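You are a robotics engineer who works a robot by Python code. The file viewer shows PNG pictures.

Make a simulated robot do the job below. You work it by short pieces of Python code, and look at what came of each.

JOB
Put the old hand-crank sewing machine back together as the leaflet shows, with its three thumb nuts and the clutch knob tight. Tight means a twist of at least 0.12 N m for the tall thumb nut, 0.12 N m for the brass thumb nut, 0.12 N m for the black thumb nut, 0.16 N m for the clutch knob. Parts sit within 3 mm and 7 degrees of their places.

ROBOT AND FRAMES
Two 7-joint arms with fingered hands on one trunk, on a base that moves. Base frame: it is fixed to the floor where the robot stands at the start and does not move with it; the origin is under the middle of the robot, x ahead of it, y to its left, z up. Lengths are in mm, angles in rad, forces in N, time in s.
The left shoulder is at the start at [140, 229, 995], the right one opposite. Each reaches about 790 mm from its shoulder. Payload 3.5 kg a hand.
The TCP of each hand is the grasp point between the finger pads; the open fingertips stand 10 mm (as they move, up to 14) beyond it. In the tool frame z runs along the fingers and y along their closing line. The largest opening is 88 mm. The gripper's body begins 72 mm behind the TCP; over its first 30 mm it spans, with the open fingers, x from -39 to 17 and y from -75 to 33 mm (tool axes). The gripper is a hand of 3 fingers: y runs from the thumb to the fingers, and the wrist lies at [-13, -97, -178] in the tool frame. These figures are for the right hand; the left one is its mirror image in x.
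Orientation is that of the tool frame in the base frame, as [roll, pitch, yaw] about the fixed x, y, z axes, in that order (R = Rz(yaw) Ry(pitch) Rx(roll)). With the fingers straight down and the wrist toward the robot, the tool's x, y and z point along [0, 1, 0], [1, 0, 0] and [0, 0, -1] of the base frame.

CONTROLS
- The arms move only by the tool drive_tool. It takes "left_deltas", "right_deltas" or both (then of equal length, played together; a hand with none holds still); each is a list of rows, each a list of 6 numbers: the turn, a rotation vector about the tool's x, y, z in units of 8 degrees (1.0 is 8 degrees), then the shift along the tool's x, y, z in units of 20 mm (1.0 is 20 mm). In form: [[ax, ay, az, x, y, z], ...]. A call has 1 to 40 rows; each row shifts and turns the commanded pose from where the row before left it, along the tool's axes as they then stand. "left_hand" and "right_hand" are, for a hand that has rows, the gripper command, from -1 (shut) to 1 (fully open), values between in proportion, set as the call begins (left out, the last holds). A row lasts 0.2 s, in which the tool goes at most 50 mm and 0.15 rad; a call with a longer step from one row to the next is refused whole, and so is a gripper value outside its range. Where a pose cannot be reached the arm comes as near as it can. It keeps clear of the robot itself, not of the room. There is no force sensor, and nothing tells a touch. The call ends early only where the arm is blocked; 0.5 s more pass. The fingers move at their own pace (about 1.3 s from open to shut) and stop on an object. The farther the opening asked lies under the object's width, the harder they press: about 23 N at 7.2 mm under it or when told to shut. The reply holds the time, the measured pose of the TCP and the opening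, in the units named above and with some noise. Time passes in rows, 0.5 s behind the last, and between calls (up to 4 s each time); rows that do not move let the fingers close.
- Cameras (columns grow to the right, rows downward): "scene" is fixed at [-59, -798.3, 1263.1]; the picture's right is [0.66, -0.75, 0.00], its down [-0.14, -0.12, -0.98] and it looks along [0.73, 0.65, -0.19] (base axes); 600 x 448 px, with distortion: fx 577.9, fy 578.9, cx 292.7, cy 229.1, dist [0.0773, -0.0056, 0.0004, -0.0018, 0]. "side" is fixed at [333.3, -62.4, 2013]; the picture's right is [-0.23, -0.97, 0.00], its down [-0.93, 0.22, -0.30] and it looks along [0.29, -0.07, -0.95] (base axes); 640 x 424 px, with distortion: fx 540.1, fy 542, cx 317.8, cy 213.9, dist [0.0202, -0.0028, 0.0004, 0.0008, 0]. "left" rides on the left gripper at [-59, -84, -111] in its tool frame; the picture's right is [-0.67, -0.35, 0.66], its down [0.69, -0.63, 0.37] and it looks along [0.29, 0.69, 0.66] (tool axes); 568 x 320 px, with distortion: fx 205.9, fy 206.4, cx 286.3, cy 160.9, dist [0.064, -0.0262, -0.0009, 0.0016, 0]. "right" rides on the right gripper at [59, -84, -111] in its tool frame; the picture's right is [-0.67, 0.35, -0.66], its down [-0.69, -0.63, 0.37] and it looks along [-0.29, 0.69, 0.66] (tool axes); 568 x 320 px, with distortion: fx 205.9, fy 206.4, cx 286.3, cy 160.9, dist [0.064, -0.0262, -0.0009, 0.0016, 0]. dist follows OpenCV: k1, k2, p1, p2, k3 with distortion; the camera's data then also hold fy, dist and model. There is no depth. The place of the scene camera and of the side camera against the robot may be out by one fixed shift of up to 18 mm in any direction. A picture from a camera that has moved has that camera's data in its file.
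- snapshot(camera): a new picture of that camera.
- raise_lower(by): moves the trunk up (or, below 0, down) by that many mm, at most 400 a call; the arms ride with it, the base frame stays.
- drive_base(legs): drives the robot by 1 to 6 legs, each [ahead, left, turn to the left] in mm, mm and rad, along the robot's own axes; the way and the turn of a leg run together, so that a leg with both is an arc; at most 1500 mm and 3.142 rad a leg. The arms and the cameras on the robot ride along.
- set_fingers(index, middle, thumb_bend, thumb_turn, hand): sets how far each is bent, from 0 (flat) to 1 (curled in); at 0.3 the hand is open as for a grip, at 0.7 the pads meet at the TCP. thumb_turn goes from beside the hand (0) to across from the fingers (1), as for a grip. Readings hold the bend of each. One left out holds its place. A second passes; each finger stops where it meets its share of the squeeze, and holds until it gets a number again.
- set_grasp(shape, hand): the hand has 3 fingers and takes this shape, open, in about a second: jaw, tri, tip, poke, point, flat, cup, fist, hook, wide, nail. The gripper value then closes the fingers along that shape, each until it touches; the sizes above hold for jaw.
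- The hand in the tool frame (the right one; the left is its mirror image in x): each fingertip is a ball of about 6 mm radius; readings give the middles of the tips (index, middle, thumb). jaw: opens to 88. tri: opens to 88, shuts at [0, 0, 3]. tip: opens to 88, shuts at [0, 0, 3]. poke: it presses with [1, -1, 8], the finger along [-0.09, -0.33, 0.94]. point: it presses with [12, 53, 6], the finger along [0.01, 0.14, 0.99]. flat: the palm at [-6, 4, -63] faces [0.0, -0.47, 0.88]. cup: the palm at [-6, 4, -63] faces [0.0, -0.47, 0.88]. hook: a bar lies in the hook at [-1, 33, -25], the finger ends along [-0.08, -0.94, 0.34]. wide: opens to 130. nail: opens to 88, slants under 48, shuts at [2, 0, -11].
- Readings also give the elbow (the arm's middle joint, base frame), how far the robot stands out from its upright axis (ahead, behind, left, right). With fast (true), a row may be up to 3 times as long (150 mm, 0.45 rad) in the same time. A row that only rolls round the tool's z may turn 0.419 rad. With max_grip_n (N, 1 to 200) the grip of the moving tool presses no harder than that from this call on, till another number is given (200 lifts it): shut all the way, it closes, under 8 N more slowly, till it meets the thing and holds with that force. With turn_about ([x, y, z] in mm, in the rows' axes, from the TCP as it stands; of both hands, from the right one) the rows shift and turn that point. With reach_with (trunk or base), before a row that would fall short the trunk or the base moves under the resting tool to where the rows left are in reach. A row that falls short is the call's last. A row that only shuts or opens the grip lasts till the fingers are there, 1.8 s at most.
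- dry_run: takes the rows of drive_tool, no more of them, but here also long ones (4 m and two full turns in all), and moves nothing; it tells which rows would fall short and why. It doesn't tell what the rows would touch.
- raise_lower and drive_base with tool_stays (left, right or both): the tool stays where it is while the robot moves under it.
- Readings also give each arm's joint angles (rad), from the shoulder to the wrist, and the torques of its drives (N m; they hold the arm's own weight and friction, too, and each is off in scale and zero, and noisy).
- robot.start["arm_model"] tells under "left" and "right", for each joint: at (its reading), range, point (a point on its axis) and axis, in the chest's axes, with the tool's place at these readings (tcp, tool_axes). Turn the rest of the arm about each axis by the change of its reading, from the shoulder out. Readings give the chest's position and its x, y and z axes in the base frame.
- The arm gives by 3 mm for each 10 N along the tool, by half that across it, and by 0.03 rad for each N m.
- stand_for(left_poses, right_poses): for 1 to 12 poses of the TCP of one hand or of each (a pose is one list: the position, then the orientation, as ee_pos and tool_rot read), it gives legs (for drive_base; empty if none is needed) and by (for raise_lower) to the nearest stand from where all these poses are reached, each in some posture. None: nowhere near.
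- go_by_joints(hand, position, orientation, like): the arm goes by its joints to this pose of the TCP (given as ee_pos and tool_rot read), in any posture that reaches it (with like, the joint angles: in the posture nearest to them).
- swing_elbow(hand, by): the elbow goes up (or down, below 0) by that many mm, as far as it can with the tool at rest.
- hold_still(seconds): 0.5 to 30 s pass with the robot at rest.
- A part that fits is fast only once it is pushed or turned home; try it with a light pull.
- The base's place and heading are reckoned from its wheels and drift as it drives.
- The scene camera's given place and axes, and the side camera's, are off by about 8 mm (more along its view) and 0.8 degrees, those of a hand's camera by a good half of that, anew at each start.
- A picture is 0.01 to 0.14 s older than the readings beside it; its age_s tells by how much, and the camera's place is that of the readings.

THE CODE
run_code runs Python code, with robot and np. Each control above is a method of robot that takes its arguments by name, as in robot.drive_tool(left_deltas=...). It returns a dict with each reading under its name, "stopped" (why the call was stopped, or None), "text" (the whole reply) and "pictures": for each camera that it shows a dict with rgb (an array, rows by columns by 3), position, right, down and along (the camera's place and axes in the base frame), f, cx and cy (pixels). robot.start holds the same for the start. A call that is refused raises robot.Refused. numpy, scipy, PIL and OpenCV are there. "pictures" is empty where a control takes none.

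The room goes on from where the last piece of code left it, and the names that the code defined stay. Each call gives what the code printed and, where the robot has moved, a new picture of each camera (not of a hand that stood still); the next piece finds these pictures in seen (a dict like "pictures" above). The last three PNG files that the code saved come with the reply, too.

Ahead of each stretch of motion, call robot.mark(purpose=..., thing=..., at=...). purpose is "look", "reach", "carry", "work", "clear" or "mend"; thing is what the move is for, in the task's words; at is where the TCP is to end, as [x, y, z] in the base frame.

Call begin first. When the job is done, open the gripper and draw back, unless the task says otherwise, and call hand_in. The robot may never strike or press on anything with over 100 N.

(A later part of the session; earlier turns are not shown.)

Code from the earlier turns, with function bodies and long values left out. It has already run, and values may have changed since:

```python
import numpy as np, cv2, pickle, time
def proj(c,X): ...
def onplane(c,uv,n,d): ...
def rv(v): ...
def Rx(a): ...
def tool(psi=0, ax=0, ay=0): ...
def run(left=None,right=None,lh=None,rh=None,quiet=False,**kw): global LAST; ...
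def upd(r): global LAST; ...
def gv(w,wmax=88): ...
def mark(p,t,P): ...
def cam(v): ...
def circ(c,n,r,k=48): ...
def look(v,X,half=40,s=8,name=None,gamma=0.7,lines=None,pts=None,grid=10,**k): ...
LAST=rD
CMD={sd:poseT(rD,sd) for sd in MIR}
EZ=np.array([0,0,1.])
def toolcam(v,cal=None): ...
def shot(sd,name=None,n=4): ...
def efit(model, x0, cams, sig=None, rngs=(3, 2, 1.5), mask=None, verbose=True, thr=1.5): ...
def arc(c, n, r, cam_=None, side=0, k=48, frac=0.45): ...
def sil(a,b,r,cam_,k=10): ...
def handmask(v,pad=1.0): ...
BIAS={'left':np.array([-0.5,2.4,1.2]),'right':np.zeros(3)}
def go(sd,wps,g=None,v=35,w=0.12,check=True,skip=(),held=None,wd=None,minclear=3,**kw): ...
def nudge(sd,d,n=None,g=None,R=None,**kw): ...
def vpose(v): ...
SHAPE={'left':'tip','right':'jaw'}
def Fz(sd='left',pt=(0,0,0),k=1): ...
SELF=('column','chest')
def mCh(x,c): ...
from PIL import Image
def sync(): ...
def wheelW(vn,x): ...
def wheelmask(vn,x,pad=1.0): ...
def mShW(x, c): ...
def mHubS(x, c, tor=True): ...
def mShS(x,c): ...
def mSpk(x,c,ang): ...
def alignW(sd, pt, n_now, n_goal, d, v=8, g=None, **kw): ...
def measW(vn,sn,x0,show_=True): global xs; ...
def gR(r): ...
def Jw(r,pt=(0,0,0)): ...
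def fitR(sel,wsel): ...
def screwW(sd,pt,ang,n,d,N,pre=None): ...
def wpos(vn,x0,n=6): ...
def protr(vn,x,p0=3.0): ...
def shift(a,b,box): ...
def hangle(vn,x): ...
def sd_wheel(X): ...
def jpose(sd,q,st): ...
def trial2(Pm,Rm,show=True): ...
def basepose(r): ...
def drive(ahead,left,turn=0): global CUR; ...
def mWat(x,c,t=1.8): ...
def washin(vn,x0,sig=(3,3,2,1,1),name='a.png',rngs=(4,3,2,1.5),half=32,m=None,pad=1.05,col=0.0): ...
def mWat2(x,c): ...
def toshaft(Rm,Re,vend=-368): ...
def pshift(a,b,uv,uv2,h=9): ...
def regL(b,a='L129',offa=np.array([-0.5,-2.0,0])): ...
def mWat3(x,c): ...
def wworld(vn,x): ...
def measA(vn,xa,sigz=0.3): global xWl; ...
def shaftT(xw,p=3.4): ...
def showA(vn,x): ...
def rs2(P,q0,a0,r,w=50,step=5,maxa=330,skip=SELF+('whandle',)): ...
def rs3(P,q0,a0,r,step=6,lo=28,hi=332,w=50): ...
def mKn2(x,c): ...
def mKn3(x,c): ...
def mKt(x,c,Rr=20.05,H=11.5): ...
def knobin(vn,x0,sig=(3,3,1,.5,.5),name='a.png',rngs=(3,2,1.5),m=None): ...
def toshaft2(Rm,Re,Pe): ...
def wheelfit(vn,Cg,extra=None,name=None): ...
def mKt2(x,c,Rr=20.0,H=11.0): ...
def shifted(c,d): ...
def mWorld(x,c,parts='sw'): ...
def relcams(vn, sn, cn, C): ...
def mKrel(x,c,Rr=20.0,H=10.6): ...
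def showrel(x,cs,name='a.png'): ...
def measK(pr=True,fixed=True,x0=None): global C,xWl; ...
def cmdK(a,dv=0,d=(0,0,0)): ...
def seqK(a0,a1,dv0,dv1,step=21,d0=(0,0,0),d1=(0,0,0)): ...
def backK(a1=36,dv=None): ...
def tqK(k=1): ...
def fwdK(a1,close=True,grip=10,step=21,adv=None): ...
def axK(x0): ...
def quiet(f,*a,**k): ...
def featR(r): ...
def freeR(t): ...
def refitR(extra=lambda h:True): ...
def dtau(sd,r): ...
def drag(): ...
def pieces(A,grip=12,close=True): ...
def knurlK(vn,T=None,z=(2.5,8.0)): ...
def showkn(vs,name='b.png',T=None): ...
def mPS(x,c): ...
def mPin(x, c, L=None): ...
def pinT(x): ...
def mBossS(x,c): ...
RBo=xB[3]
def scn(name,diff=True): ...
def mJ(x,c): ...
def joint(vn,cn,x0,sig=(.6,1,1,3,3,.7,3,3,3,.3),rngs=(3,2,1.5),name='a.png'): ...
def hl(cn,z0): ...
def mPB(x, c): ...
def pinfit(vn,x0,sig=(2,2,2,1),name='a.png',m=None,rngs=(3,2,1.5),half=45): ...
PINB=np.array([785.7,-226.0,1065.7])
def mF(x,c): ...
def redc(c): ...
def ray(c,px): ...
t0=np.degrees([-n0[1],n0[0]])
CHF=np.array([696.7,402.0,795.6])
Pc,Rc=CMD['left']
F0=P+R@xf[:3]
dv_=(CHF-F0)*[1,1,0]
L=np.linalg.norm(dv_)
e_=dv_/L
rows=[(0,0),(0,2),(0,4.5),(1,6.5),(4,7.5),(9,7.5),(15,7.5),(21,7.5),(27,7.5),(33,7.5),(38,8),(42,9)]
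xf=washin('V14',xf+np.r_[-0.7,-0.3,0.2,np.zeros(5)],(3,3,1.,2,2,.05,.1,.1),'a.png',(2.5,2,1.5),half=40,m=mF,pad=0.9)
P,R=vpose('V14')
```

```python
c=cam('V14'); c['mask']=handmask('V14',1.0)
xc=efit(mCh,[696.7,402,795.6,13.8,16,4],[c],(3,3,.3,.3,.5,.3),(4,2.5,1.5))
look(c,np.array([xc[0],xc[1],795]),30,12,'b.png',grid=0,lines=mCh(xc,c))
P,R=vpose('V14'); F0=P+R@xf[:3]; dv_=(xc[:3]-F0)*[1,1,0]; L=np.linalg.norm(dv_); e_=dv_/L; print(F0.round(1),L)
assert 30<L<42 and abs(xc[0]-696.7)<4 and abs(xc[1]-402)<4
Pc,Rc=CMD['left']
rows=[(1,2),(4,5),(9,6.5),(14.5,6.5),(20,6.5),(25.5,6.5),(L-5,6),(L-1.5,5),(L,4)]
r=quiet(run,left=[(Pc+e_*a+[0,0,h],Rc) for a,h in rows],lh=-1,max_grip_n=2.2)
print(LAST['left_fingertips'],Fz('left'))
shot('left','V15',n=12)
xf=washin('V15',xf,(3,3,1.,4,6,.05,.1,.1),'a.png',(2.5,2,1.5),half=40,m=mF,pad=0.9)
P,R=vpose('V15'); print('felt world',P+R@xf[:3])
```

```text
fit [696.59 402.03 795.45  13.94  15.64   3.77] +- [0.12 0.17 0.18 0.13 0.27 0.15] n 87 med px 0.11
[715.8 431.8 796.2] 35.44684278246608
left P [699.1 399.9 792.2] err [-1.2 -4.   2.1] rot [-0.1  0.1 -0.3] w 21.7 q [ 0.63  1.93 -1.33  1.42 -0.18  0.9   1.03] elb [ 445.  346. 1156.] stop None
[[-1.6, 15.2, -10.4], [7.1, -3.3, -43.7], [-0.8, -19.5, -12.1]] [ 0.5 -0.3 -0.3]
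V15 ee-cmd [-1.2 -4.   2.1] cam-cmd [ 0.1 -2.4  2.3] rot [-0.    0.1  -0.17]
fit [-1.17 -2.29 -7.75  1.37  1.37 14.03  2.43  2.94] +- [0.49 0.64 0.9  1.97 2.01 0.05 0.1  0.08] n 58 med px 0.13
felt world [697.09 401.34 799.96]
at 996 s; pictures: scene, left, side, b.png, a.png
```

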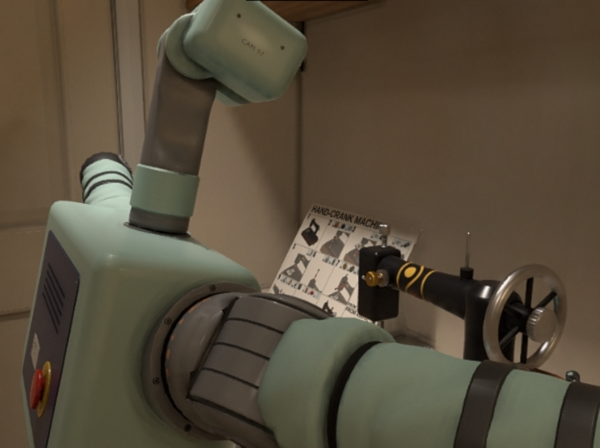

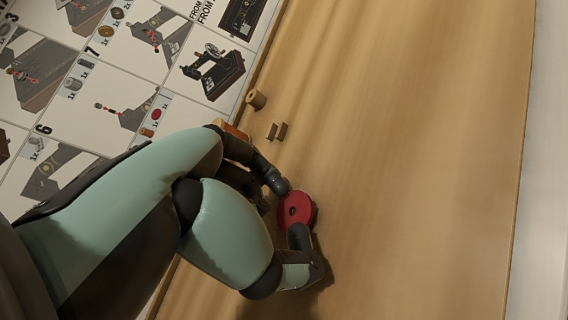

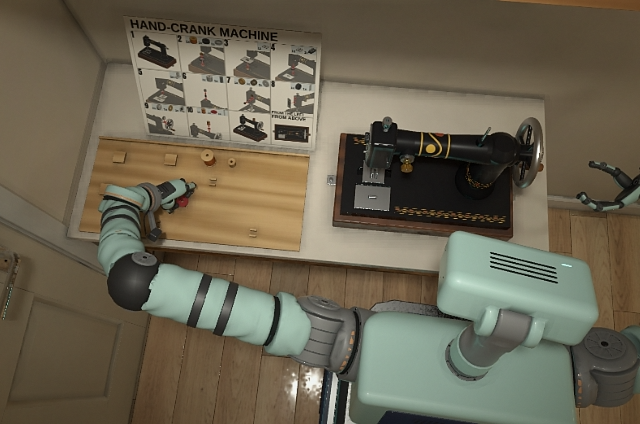

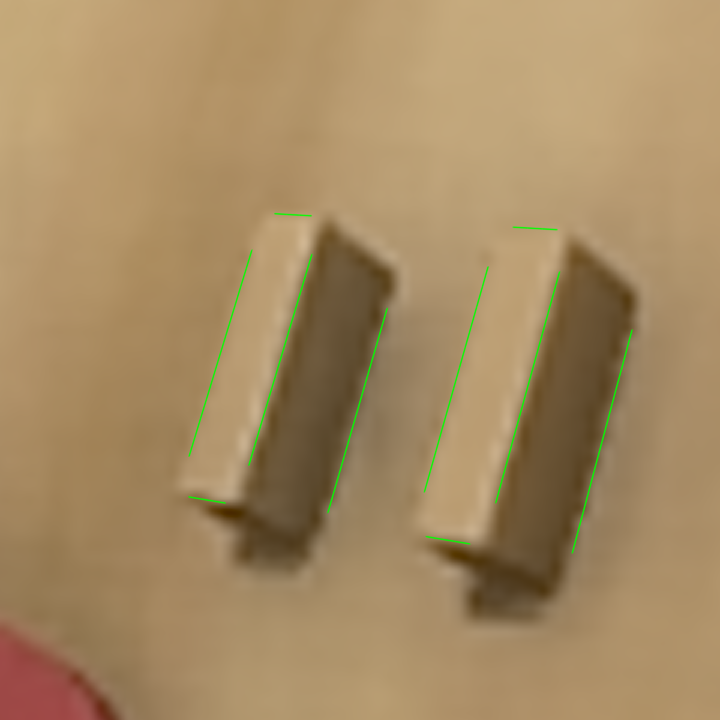

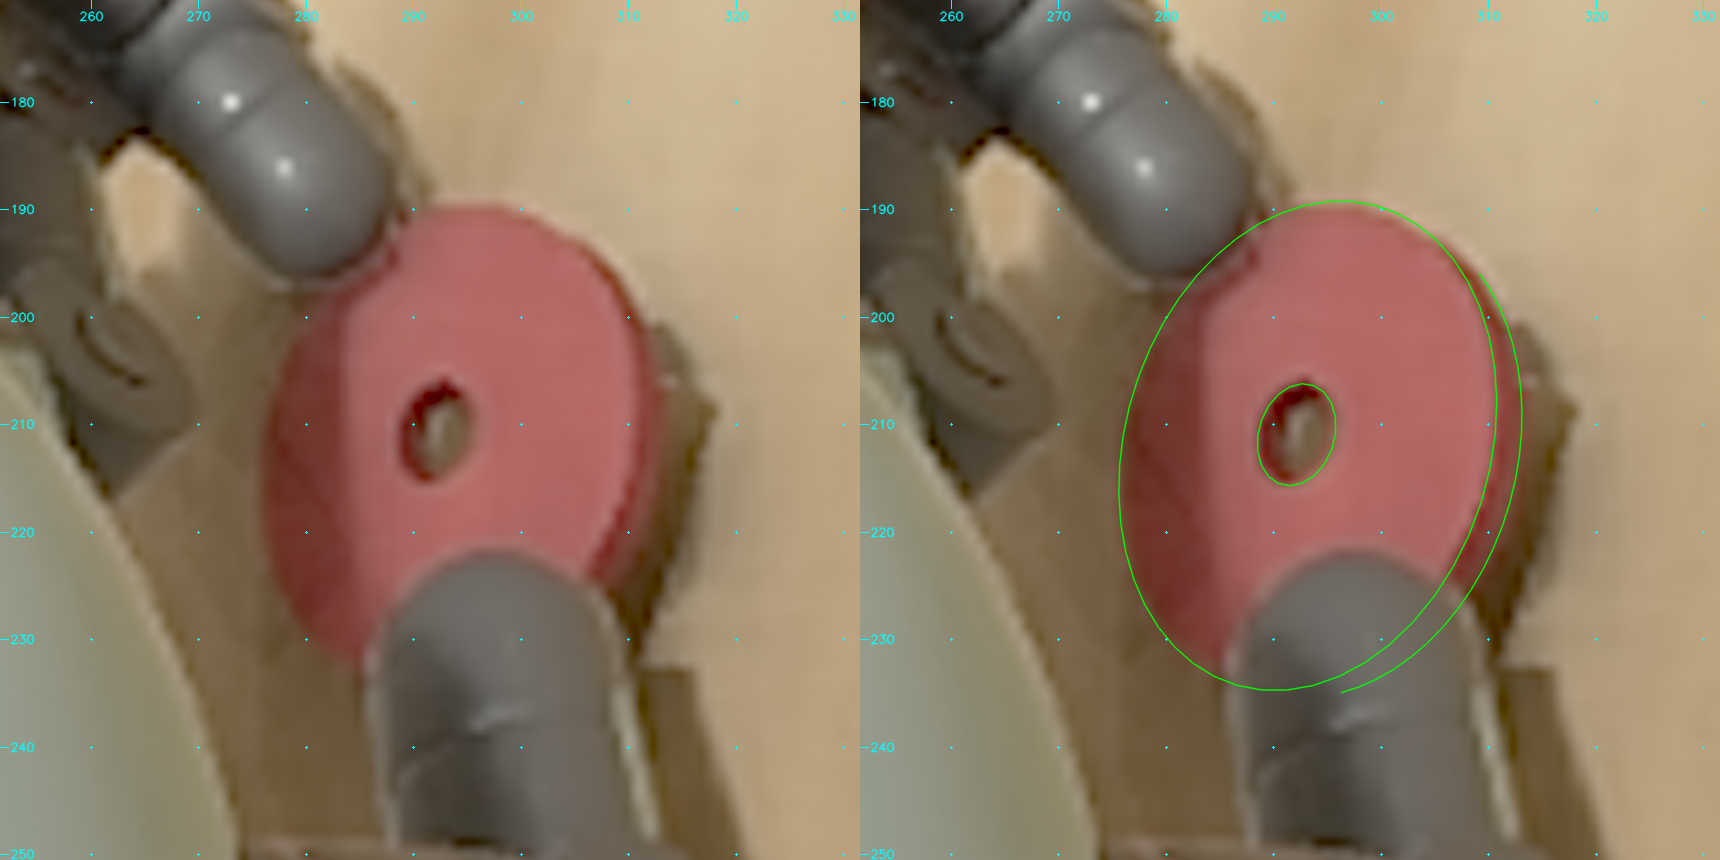

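```python
r=quiet(nudge,'left',[-0.2,0.4,-2.6],n=2,g=-1,max_grip_n=2.2); print(Fz('left'))
Pc,Rc=CMD['left']
r=quiet(run,left=[(Pc+[0,0,h],Rc) for h in (0,0,3,12,24,33)],lh=gv(38),max_grip_n=30)
r=upd(robot.set_grasp(shape='jaw',hand='left')); SHAPE['left']='jaw'
shot('left','V16',n=12); print(LAST['left_fingertips'],LAST['left_width'])
P,R=vpose('V16'); n0=R.T@-EZ; t0=np.degrees([-n0[1],n0[0]])
xf=washin('V16',np.r_[R.T@(np.array([696.8,401.8,797.9])-P),t0,14.03,2.4,2.97],(4,4,1,1,1,.05,.1,.1),'a.png',(5,3,2,1.5),half=36,m=mF)
print('felt world',P+R@xf[:3])
```

```text
left P [699.2 400.3 790.9] err [-1.  -4.   3.4] rot [-0.   0.1 -0.2] w 22.5 q [ 0.63  1.92 -1.33  1.42 -0.17  0.9   1.02] elb [ 444.  347. 1154.] stop None
[0.8 0.7 3. ]
left P [698.1 400.  822.5] err [-2.  -4.3  2. ] rot [-0.   0.1 -0.3] w 38.4 q [ 0.64  2.   -1.3   1.46 -0.21  0.93  1.07] elb [ 437.  342. 1177.] stop None
V16 ee-cmd [-2.1 -4.2  1.9] cam-cmd [-2.  -3.4  1.3] rot [-0.06  0.18 -0.3 ]
[[-5.2, 49.1, 1.9], [8.6, 44.2, 3.7], [-0.2, -50.7, 0.8]] 81.0
fit [ 0.76 -2.61 24.14  1.54  0.52 14.03  2.4   2.94] +- [0.35 0.4  0.77 0.81 0.85 0.05 0.1  0.08] n 85 med px 0.12
felt world [696.96 402.29 797.86]
at 1000 s; pictures: scene, left, side, a.png
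```

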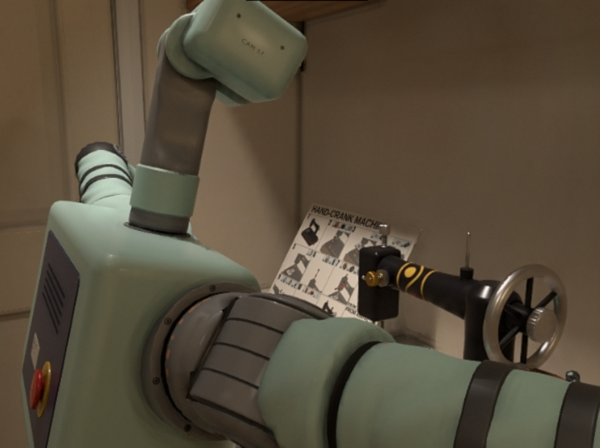

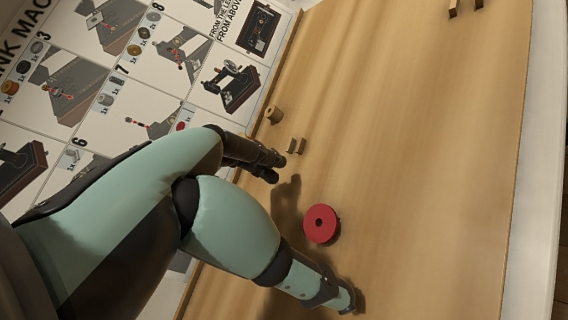

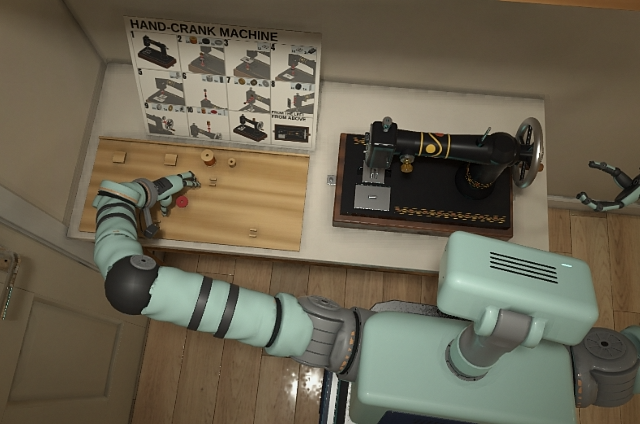

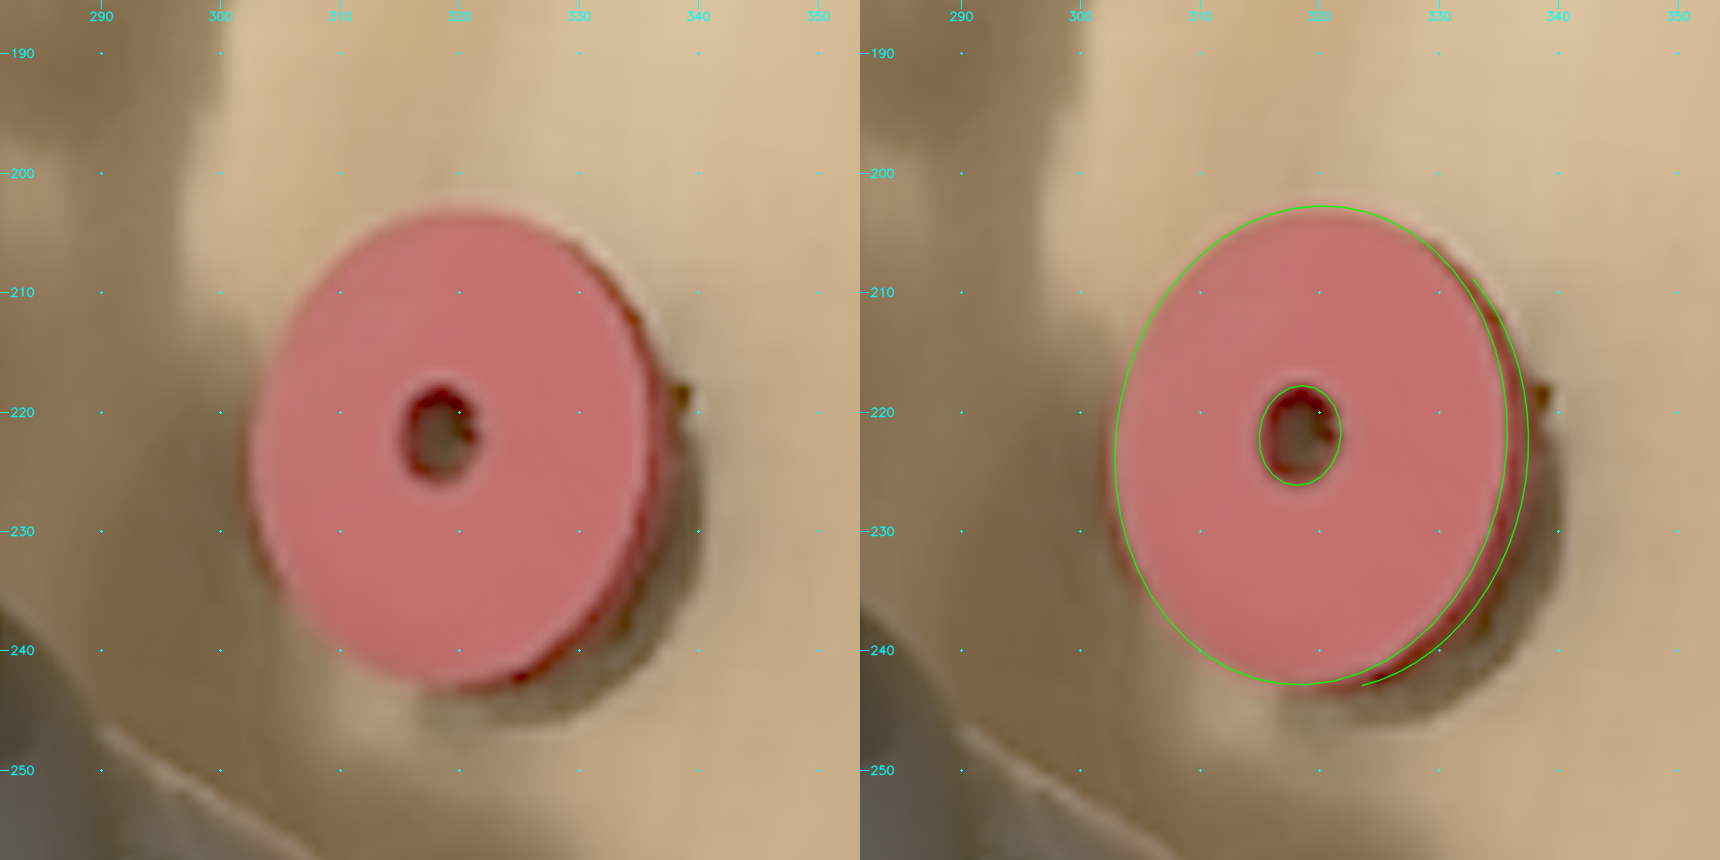

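```python
P,R=vpose('V16'); d=R@(xf[:3]-np.array([1.5,-0.5,1.3]))
Pc,Rc=CMD['left']
s_=[(Pc+d*[a,a,b],Rc) for a,b in ((0.3,0.03),(0.7,0.15),(1,0.35),(1,0.6),(1,0.85),(1,1.0))]
r=quiet(run,left=s_,lh=gv(38),max_grip_n=40)
shot('left','V17',n=12); print(LAST['left_fingertips'],Fz('left'))
def feltfit(vn,X,t,sig=(2,2,1.,1,1,.05,.1,.1),name='a.png'):
    # start from the centroid of the dark hole, then fit the edges
    c=toolcam(vn); p=proj(c,np.array(X,float)); f=c['f32']; red=((f[...,0]-f[...,1])>0.35*f[...,0]).astype(np.uint8); hm=handmask(vn,0.9)
    best=None
    for dx in np.arange(-3,3.1,0.75):
        for dy in np.arange(-3,3.1,0.75):
            x=np.r_[np.array(X)+[dx,dy,0],t]; n=rv(np.radians([t[0],t[1],0]))@EZ; sc=0
            for r_,sg in ((13,1),(11,1),(4.2,1),(15.5,-1),(1.5,-1)):
                U=proj(c,circ(x[:3],n,r_,36)).round().astype(int); ok_=hm[U[:,1],U[:,0]]==0; sc+=sg*((red[U[:,1],U[:,0]]-0.5)*ok_).sum()
            if best is None or sc>best[0]: best=(sc,x)
    return washin(vn,np.r_[best[1],14.03,2.4,2.97],sig,name,(2,1.5,1.5),half=40,m=mF,pad=0.9)
xf=feltfit('V17',[1.5,-0.5,1.3],t0)
P,R=vpose('V17'); print('felt world',P+R@xf[:3])
```

```text
left P [698.8 401.8 800. ] err [ 0.3 -2.9  2.4] rot [-0.1  0.  -0.2] w 38.2 q [ 0.62  1.95 -1.32  1.44 -0.18  0.91  1.03] elb [ 443.  347. 1162.] stop None
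V17 ee-cmd [ 0.3 -2.9  2.4] cam-cmd [-0.9 -2.2  2.9] rot [-0.12  0.15 -0.3 ]
[[-4.9, 25.3, 2.9], [8.7, 24.9, 2.9], [0.4, -25.7, 1.5]] [-0.2 -0.3  0.1]
fit [ 0.28 -1.37  1.28  1.27  0.07 14.03  2.42  2.95] +- [0.38 0.51 0.77 0.78 0.85 0.05 0.1  0.08] n 73 med px 0.13
felt world [697.26 403.17 798.92]
at 1003 s; pictures: scene, left, side, a.png
```

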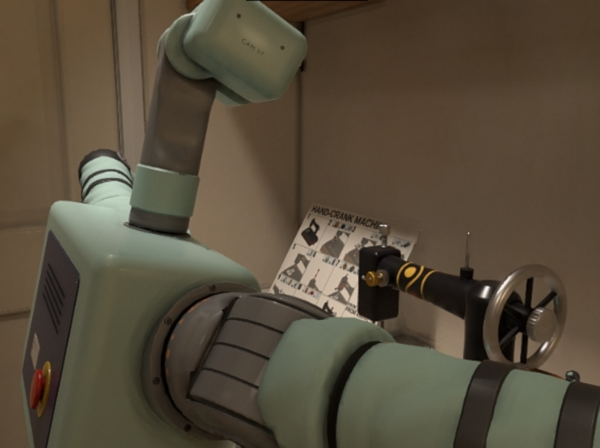

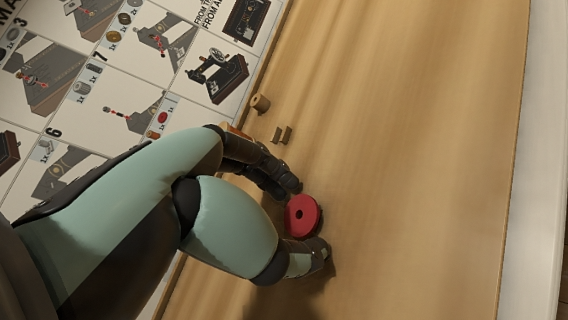

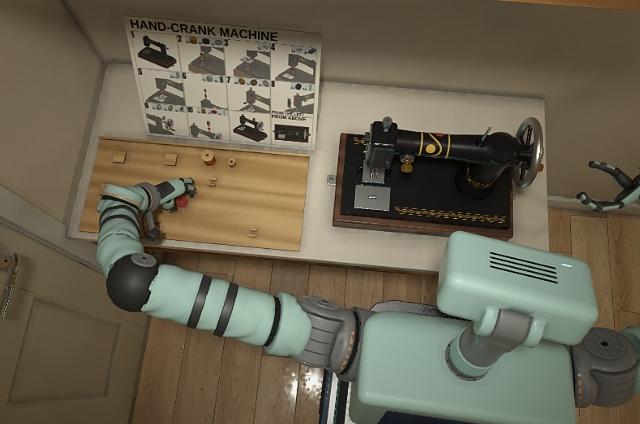

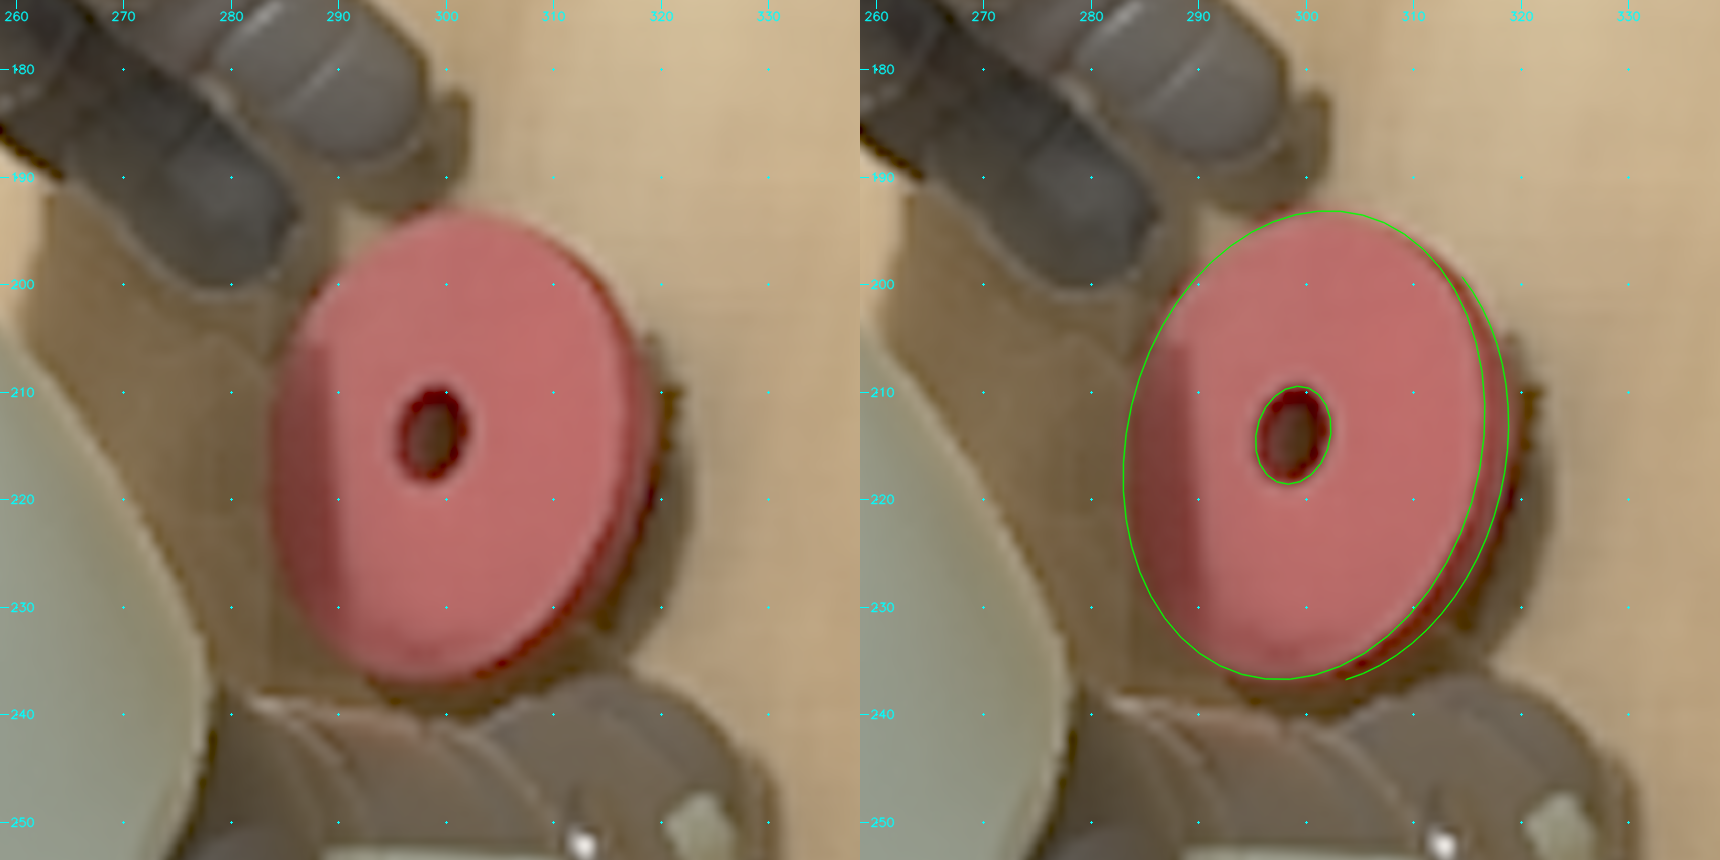

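```python
P,R=vpose('V17'); d=R@np.array([-0.8,-0.4,0.5]); Pc,Rc=CMD['left']
r=quiet(run,left=[(Pc+d,Rc)]*5,lh=-1,max_grip_n=4)
upd(robot.hold_still(seconds=0.5)); print(LAST['left_fingertips'],LAST['left_width'],Fz('left'))
shot('left','V18',n=12)
xf=feltfit('V18',[1.3,-0.7,1.3],t0,sig=(2,2,1.,3,3,.05,.1,.1))
```

```text
left P [697.  400.8 799.9] err [-0.6 -3.5  2.8] rot [ 0.1  0.1 -0.3] w 21.4 q [ 0.62  1.95 -1.32  1.44 -0.17  0.91  1.02] elb [ 443.  347. 1162.] stop None
[[-5.1, 14.6, 2.5], [8.6, 14.8, 4.4], [0.0, -19.1, 2.8]] 20.0 [ 0.  -0.2  0. ]
V18 ee-cmd [-0.6 -3.6  2.8] cam-cmd [-0.2 -2.9  1.5] rot [-0.11  0.14 -0.36]
fit [-0.04 -2.06  0.78 -1.88  2.48 14.03  2.41  2.97] +- [0.44 0.66 0.9  1.94 1.99 0.05 0.1  0.1 ] n 39 med px 0.34
at 1004 s; pictures: scene, left, side, a.png
```

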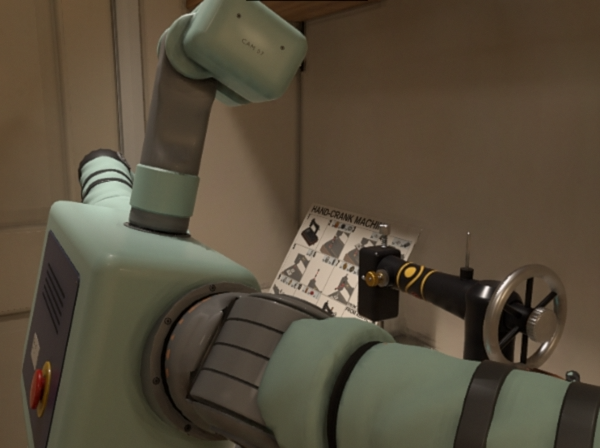

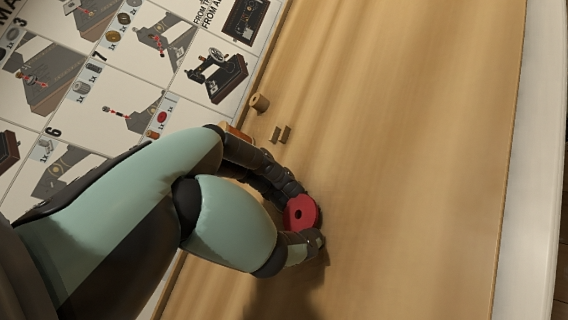

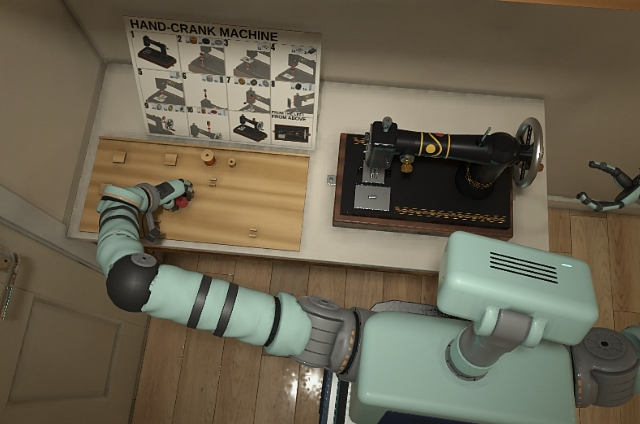

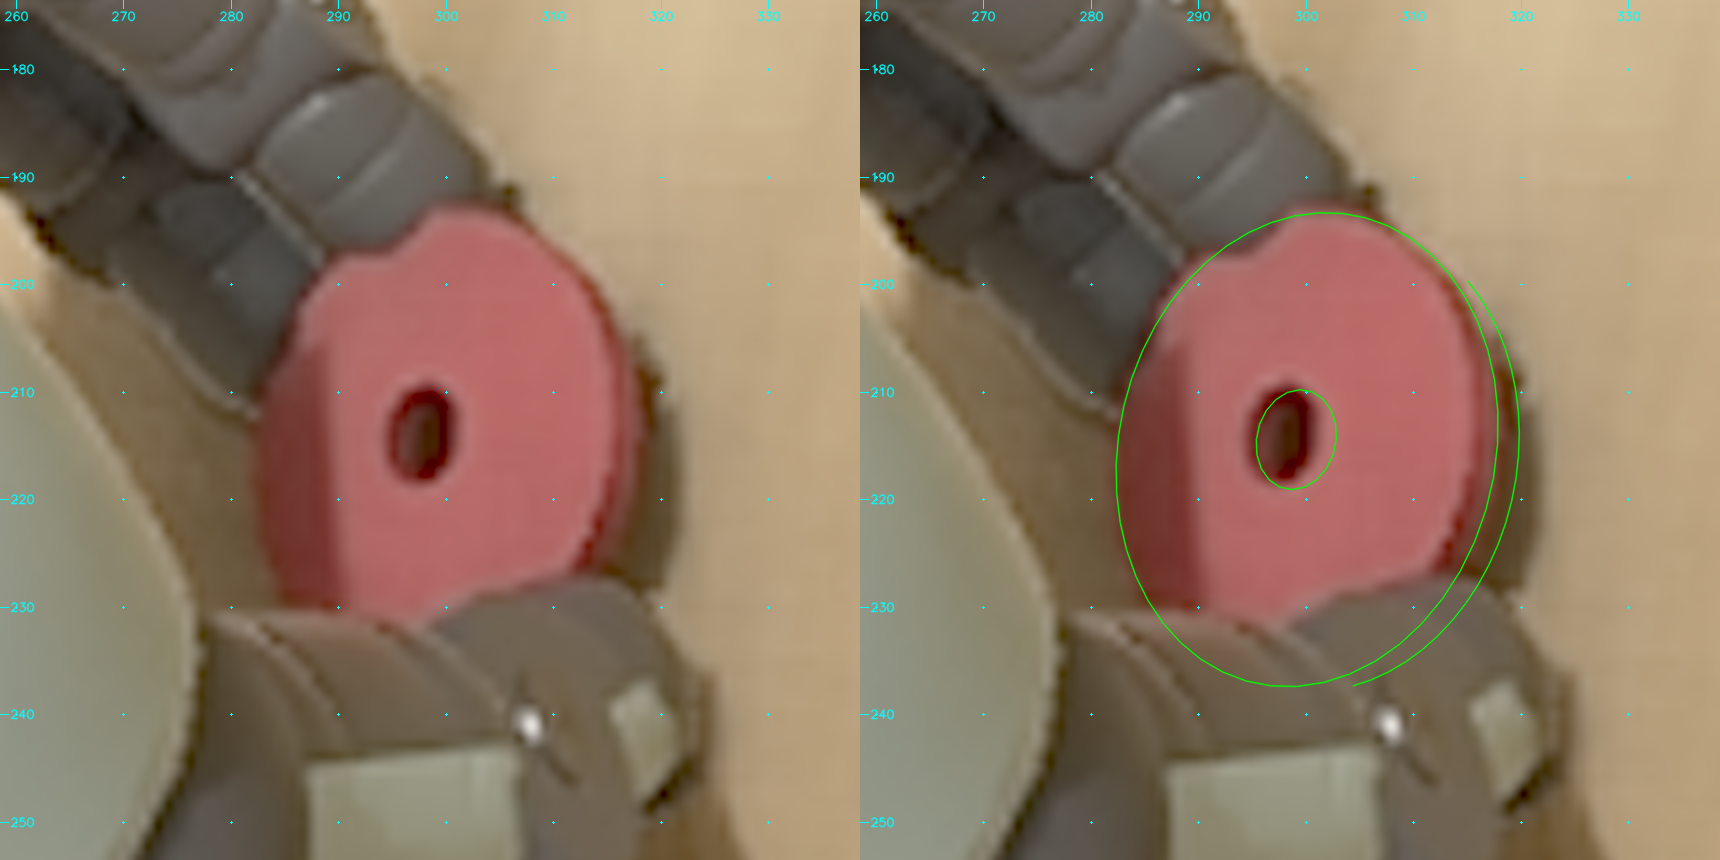

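```python
mark('carry','red felt',PINB+[0,0,4])
BIAS['left']=np.array([-0.6,-3.2,2.2])
HF=np.array([[1+12*np.cos(a),-1+12*np.sin(a),2.4,2.5] for a in np.linspace(0,2*np.pi,9)[:-1]])
P0=CMD['left'][0]+BIAS['left']; Rc=CMD['left'][1]
w1=[(P0+[0,-2,14],Rc),((712,330,842),tool(-48)@Rx(-1.5)),((735,215,880),tool(-62)@Rx(-1.5))]
r=quiet(go,'left',w1,g=-1,v=20,w=0.06,skip=tuple(SELF)+('chock1','chock2','chock3','chock4','table'),held=HF,wd=24,max_grip_n=4)
shot('left','V19',n=12); print(LAST['left_fingertips'],LAST['left_width'])
c=toolcam('V19'); X=onplane(c,np.array([297.9,213.8]),[0,0,1],1.0)
xf=washin('V19',np.r_[X,t0,14.03,2.4,2.97],(2,2,1.,4,4,.05,.1,.1),'a.png',(1.5,1.5,1.2),half=40,m=mF,pad=0.9)
```

```text
left 12 rows ikerr 0.2 q [ 0.73  1.99 -0.93  1.9  -0.76  0.88  1.57] elbow [ 442.  340. 1182.] | fingers/spool 54@2, tips/spool 60@3, fingers/stand 66@4, tips/stand 67@5
left P [734.  215.  878.7] err [-1.6 -3.2  0.9] rot [ 0.1 -0.1  0.2] w 19.3 q [ 0.8   2.   -1.    1.91 -0.75  0.88  1.57] elb [ 440.  338. 1184.] stop None
V19 ee-cmd [-1.6 -3.2  0.9] cam-cmd [ 0.  -3.   1.4] rot [ 0.   -0.06  0.08]
[[-4.6, 14.7, 4.3], [8.5, 14.4, 3.1], [0.0, -19.1, 2.8]] 19.3
fit [ 0.17 -0.76  1.03  1.64  1.13 14.03  2.4   2.96] +- [0.43 0.6  0.87 1.8  1.77 0.05 0.1  0.09] n 53 med px 0.10
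at 1008 s; pictures: scene, left, side, a.png
```

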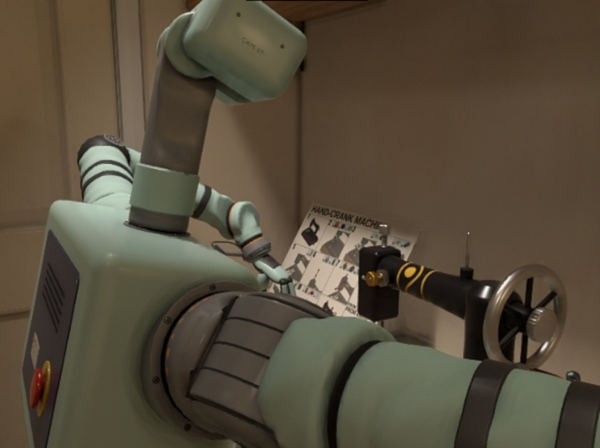

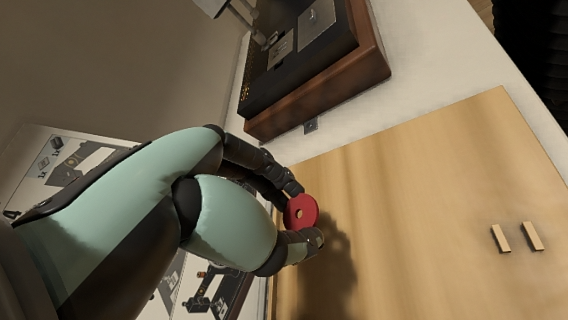

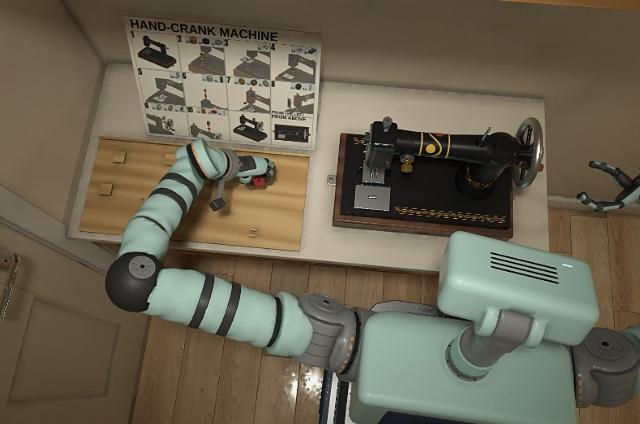

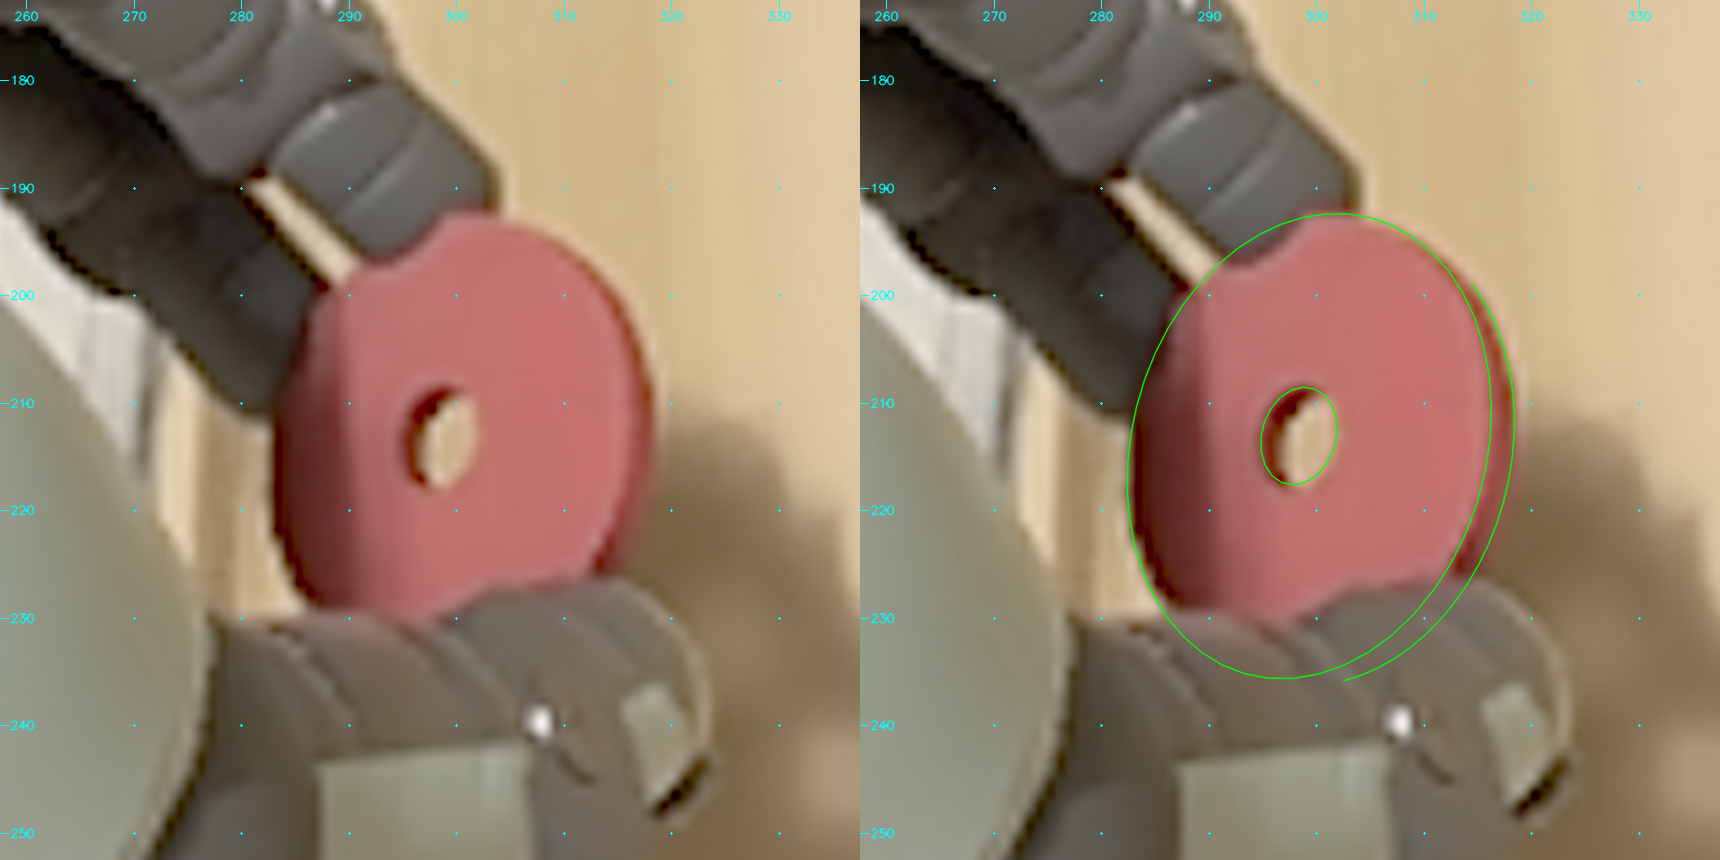

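```python
BIAS['left']=np.array([-0.8,-3.2,-0.2]); RB=tool(-90)@Rx(-1.5); PT=PINB+[-0.6,0.8,50]; FB=xf[:3]+[0,0,2.4]
w1=[((755,110,1010),tool(-74)@Rx(-1.5)),((775,-20,1135),tool(-85)@Rx(-1.5)),(PT+[0,50,34]-RB@FB,RB),(PT+[0,0,11]-RB@FB,RB)]
r=quiet(go,'left',w1,g=-1,v=26,w=0.06,skip=tuple(SELF),held=HF,wd=24,max_grip_n=4)
shot('left','V20',n=12); shot('scene','CB20',n=16); print(LAST['left_fingertips'],LAST['left_width'],hl('CB20',49))
xf=washin('V20',xf,(2,2,1.,4,4,.05,.1,.1),None,(1.5,1.5,1.2),half=40,m=mF,pad=0.9)
P,R=vpose('V20'); c=toolcam('V20')
a=look(c,np.array([0,0,28.]),48,9,grid=0,gamma=0.5,lines=mF(xf,c),pts={'B':R.T@(PINB-P),'T':R.T@(PT-P)})
b=look(scn('CB20'),np.array([0,0,52.]),24,18,grid=0,gamma=0.5,pts={'top':[0,0,50],'felt':P+R@xf[:3]-PINB})
Image.fromarray(np.hstack([a,b])).save('a.png')
```

```text
left 23 rows ikerr 0.2 q [ 1.9   0.74 -0.88  1.46 -1.71  1.67  2.37] elbow [ 697.  109. 1171.] | tips/spin 12@22, held/spin 12@22, fingers/spin 18@22, tips/nut6 27@12
left P [ 782.3 -226.1 1128.8] err [-3.4 -3.4 -1.5] rot [ 0.5  0.1 -0.1] w 19.4 q [ 1.92  0.76 -0.9   1.49 -1.68  1.66  2.4 ] elb [ 697.  115. 1174.] stop None
V20 ee-cmd [-3.4 -3.4 -1.5] cam-cmd [-3.8 -2.4 -1.4] rot [ 0.49  0.15 -0.1 ]
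[[-5.9, 15.9, 3.6], [8.9, 14.4, 3.2], [0.0, -17.7, 2.0]] 19.4 (np.float64(49.44), np.float64(-1.02), 86)
fit [-0.22 -0.27  0.84  2.78  1.27 14.03  2.42  2.95] +- [0.43 0.59 0.86 2.3  2.02 0.05 0.1  0.09] n 53 med px 0.16
at 1014 s; pictures: scene, left, side, a.png
```

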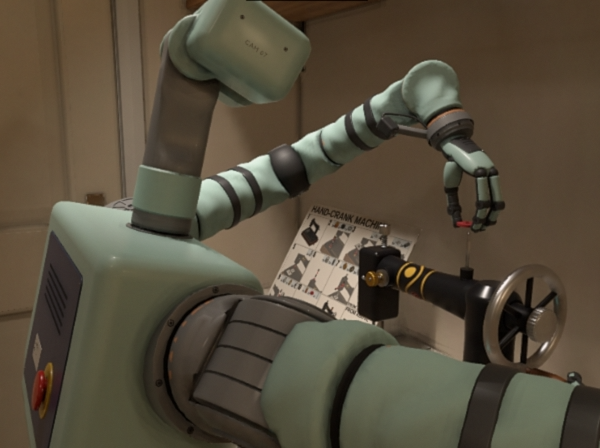

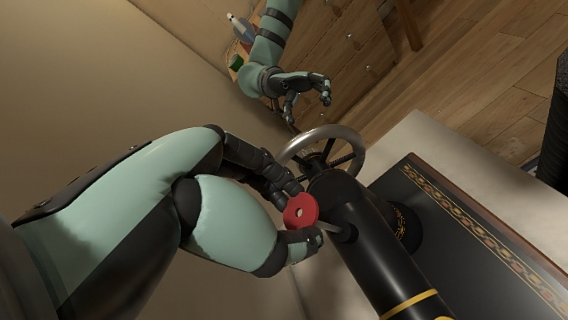

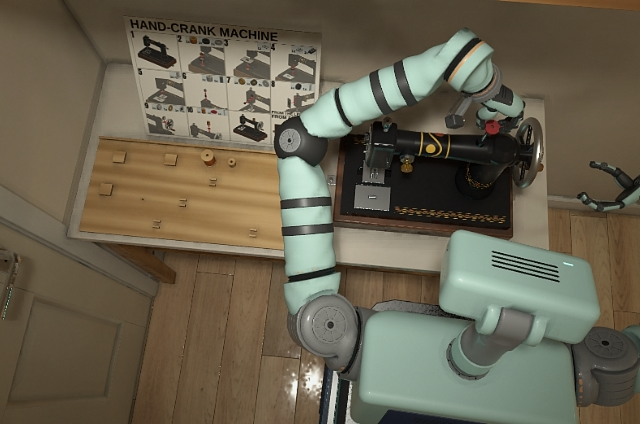

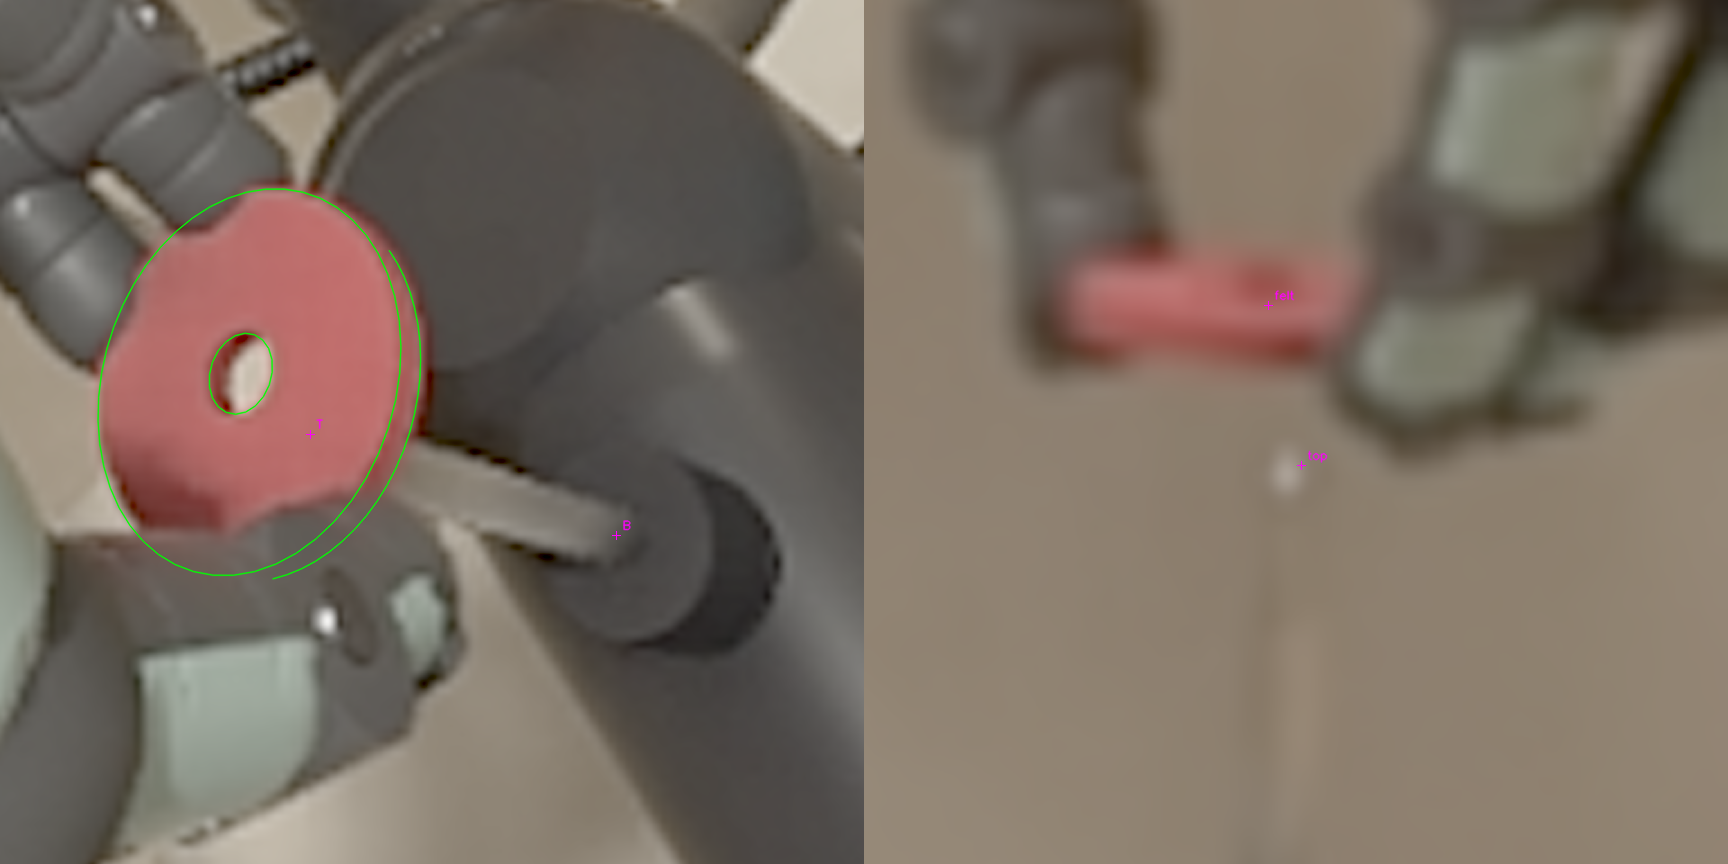

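```python
cS_=scn('CB20'); vS=-cS_['position']*[1,1,0]; vS/=np.linalg.norm(vS); rS=np.array([vS[1],-vS[0],0]); print(vS,rS)
def mJF(x,c):
    # x: felt top centre (3), tilts (2), boss centre (3), lean of pin top along vS; all in the tool frame
    R=c['R']; B=np.array(x[5:8]); n=rv(np.radians([x[3],x[4],0]))@EZ; a=np.array(x[:3])
    if c['k']=='l':
        up=R.T@EZ; t=B+R.T@(50*EZ+rS*LEAN[0]+vS*x[8])
        return mF(np.r_[x[:5],14.03,2.4,2.97],c)+sil(B+(t-B)*0.0,B+(t-B)*c['fr'],2.5,c,24)+[arc(B,up,RBo,c,1,frac=0.45)]+sil(B,B-up*14,RBo,c,8)
    a=R@(a-B); n=R@n
    return [arc(a,n,14.03,c,-1,frac=0.42),arc(a+2.4*n,n,14.03,c,1,frac=0.42)]+sil(a,a+n*2.4,14.03,c,4)
LEAN=[-1.1]
def jointF(vn,cn,x0,fr=0.65,sig=(1,1,.6,3,3,3,3,3,1),name='a.png'):
    P,R=vpose(vn); cl=toolcam(vn); cl.update(k='l',R=R,fr=fr,mask=handmask(vn,0.95)); cl['f32']=255*(cl['f32']/255)**0.5
    cs=scn(cn); cs['R']=R; f=cs['f32']; cs['f32']=np.repeat(np.clip(3*(f[...,0]-f[...,1]),0,255)[...,None],3,2); cs['w']=0.6
    x=efit(mJF,x0,[cl,cs],sig,(2.5,2,1.5)); B=x[5:8]; t=B+R.T@(50*EZ+rS*LEAN[0]+vS*x[8]); n=rv(np.radians([x[3],x[4],0]))@EZ
    cs['f32']=f
    if name: Image.fromarray(np.hstack([look(cl,(x[:3]+B)/2,45,10,grid=0,gamma=1,lines=mJF(x,cl)),look(cs,R@(x[:3]-B)-[0,0,6],25,18,grid=0,gamma=0.5,lines=mJF(x,cs))])).save(name)
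    e=R@(x[:3]+n*2.4-t); print('hole bottom - pin top',e.round(2),'tilt',np.degrees((R@n)[:2]).round(1),'boss world',(P+R@B).round(1)); return x,e
P,R=vpose('V20')
xk,e=jointF('V20','CB20',np.r_[xf[:5],R.T@(PINB-P),0])
```

```text
[ 0.74  0.67 -0.  ] [ 0.67 -0.74  0.  ]
fit [-0.42 -0.38  0.64  2.1   0.75  3.22 -1.46 63.82  0.69] +- [0.27 0.37 0.51 1.67 1.31 0.3  0.3  0.68 0.52] n 179 med px 0.14
hole bottom - pin top [-3.22 -1.2  10.8 ] tilt [0.6 1.1] boss world [ 785.2 -225.2 1065. ]
at 1014 s; pictures: a.png
```

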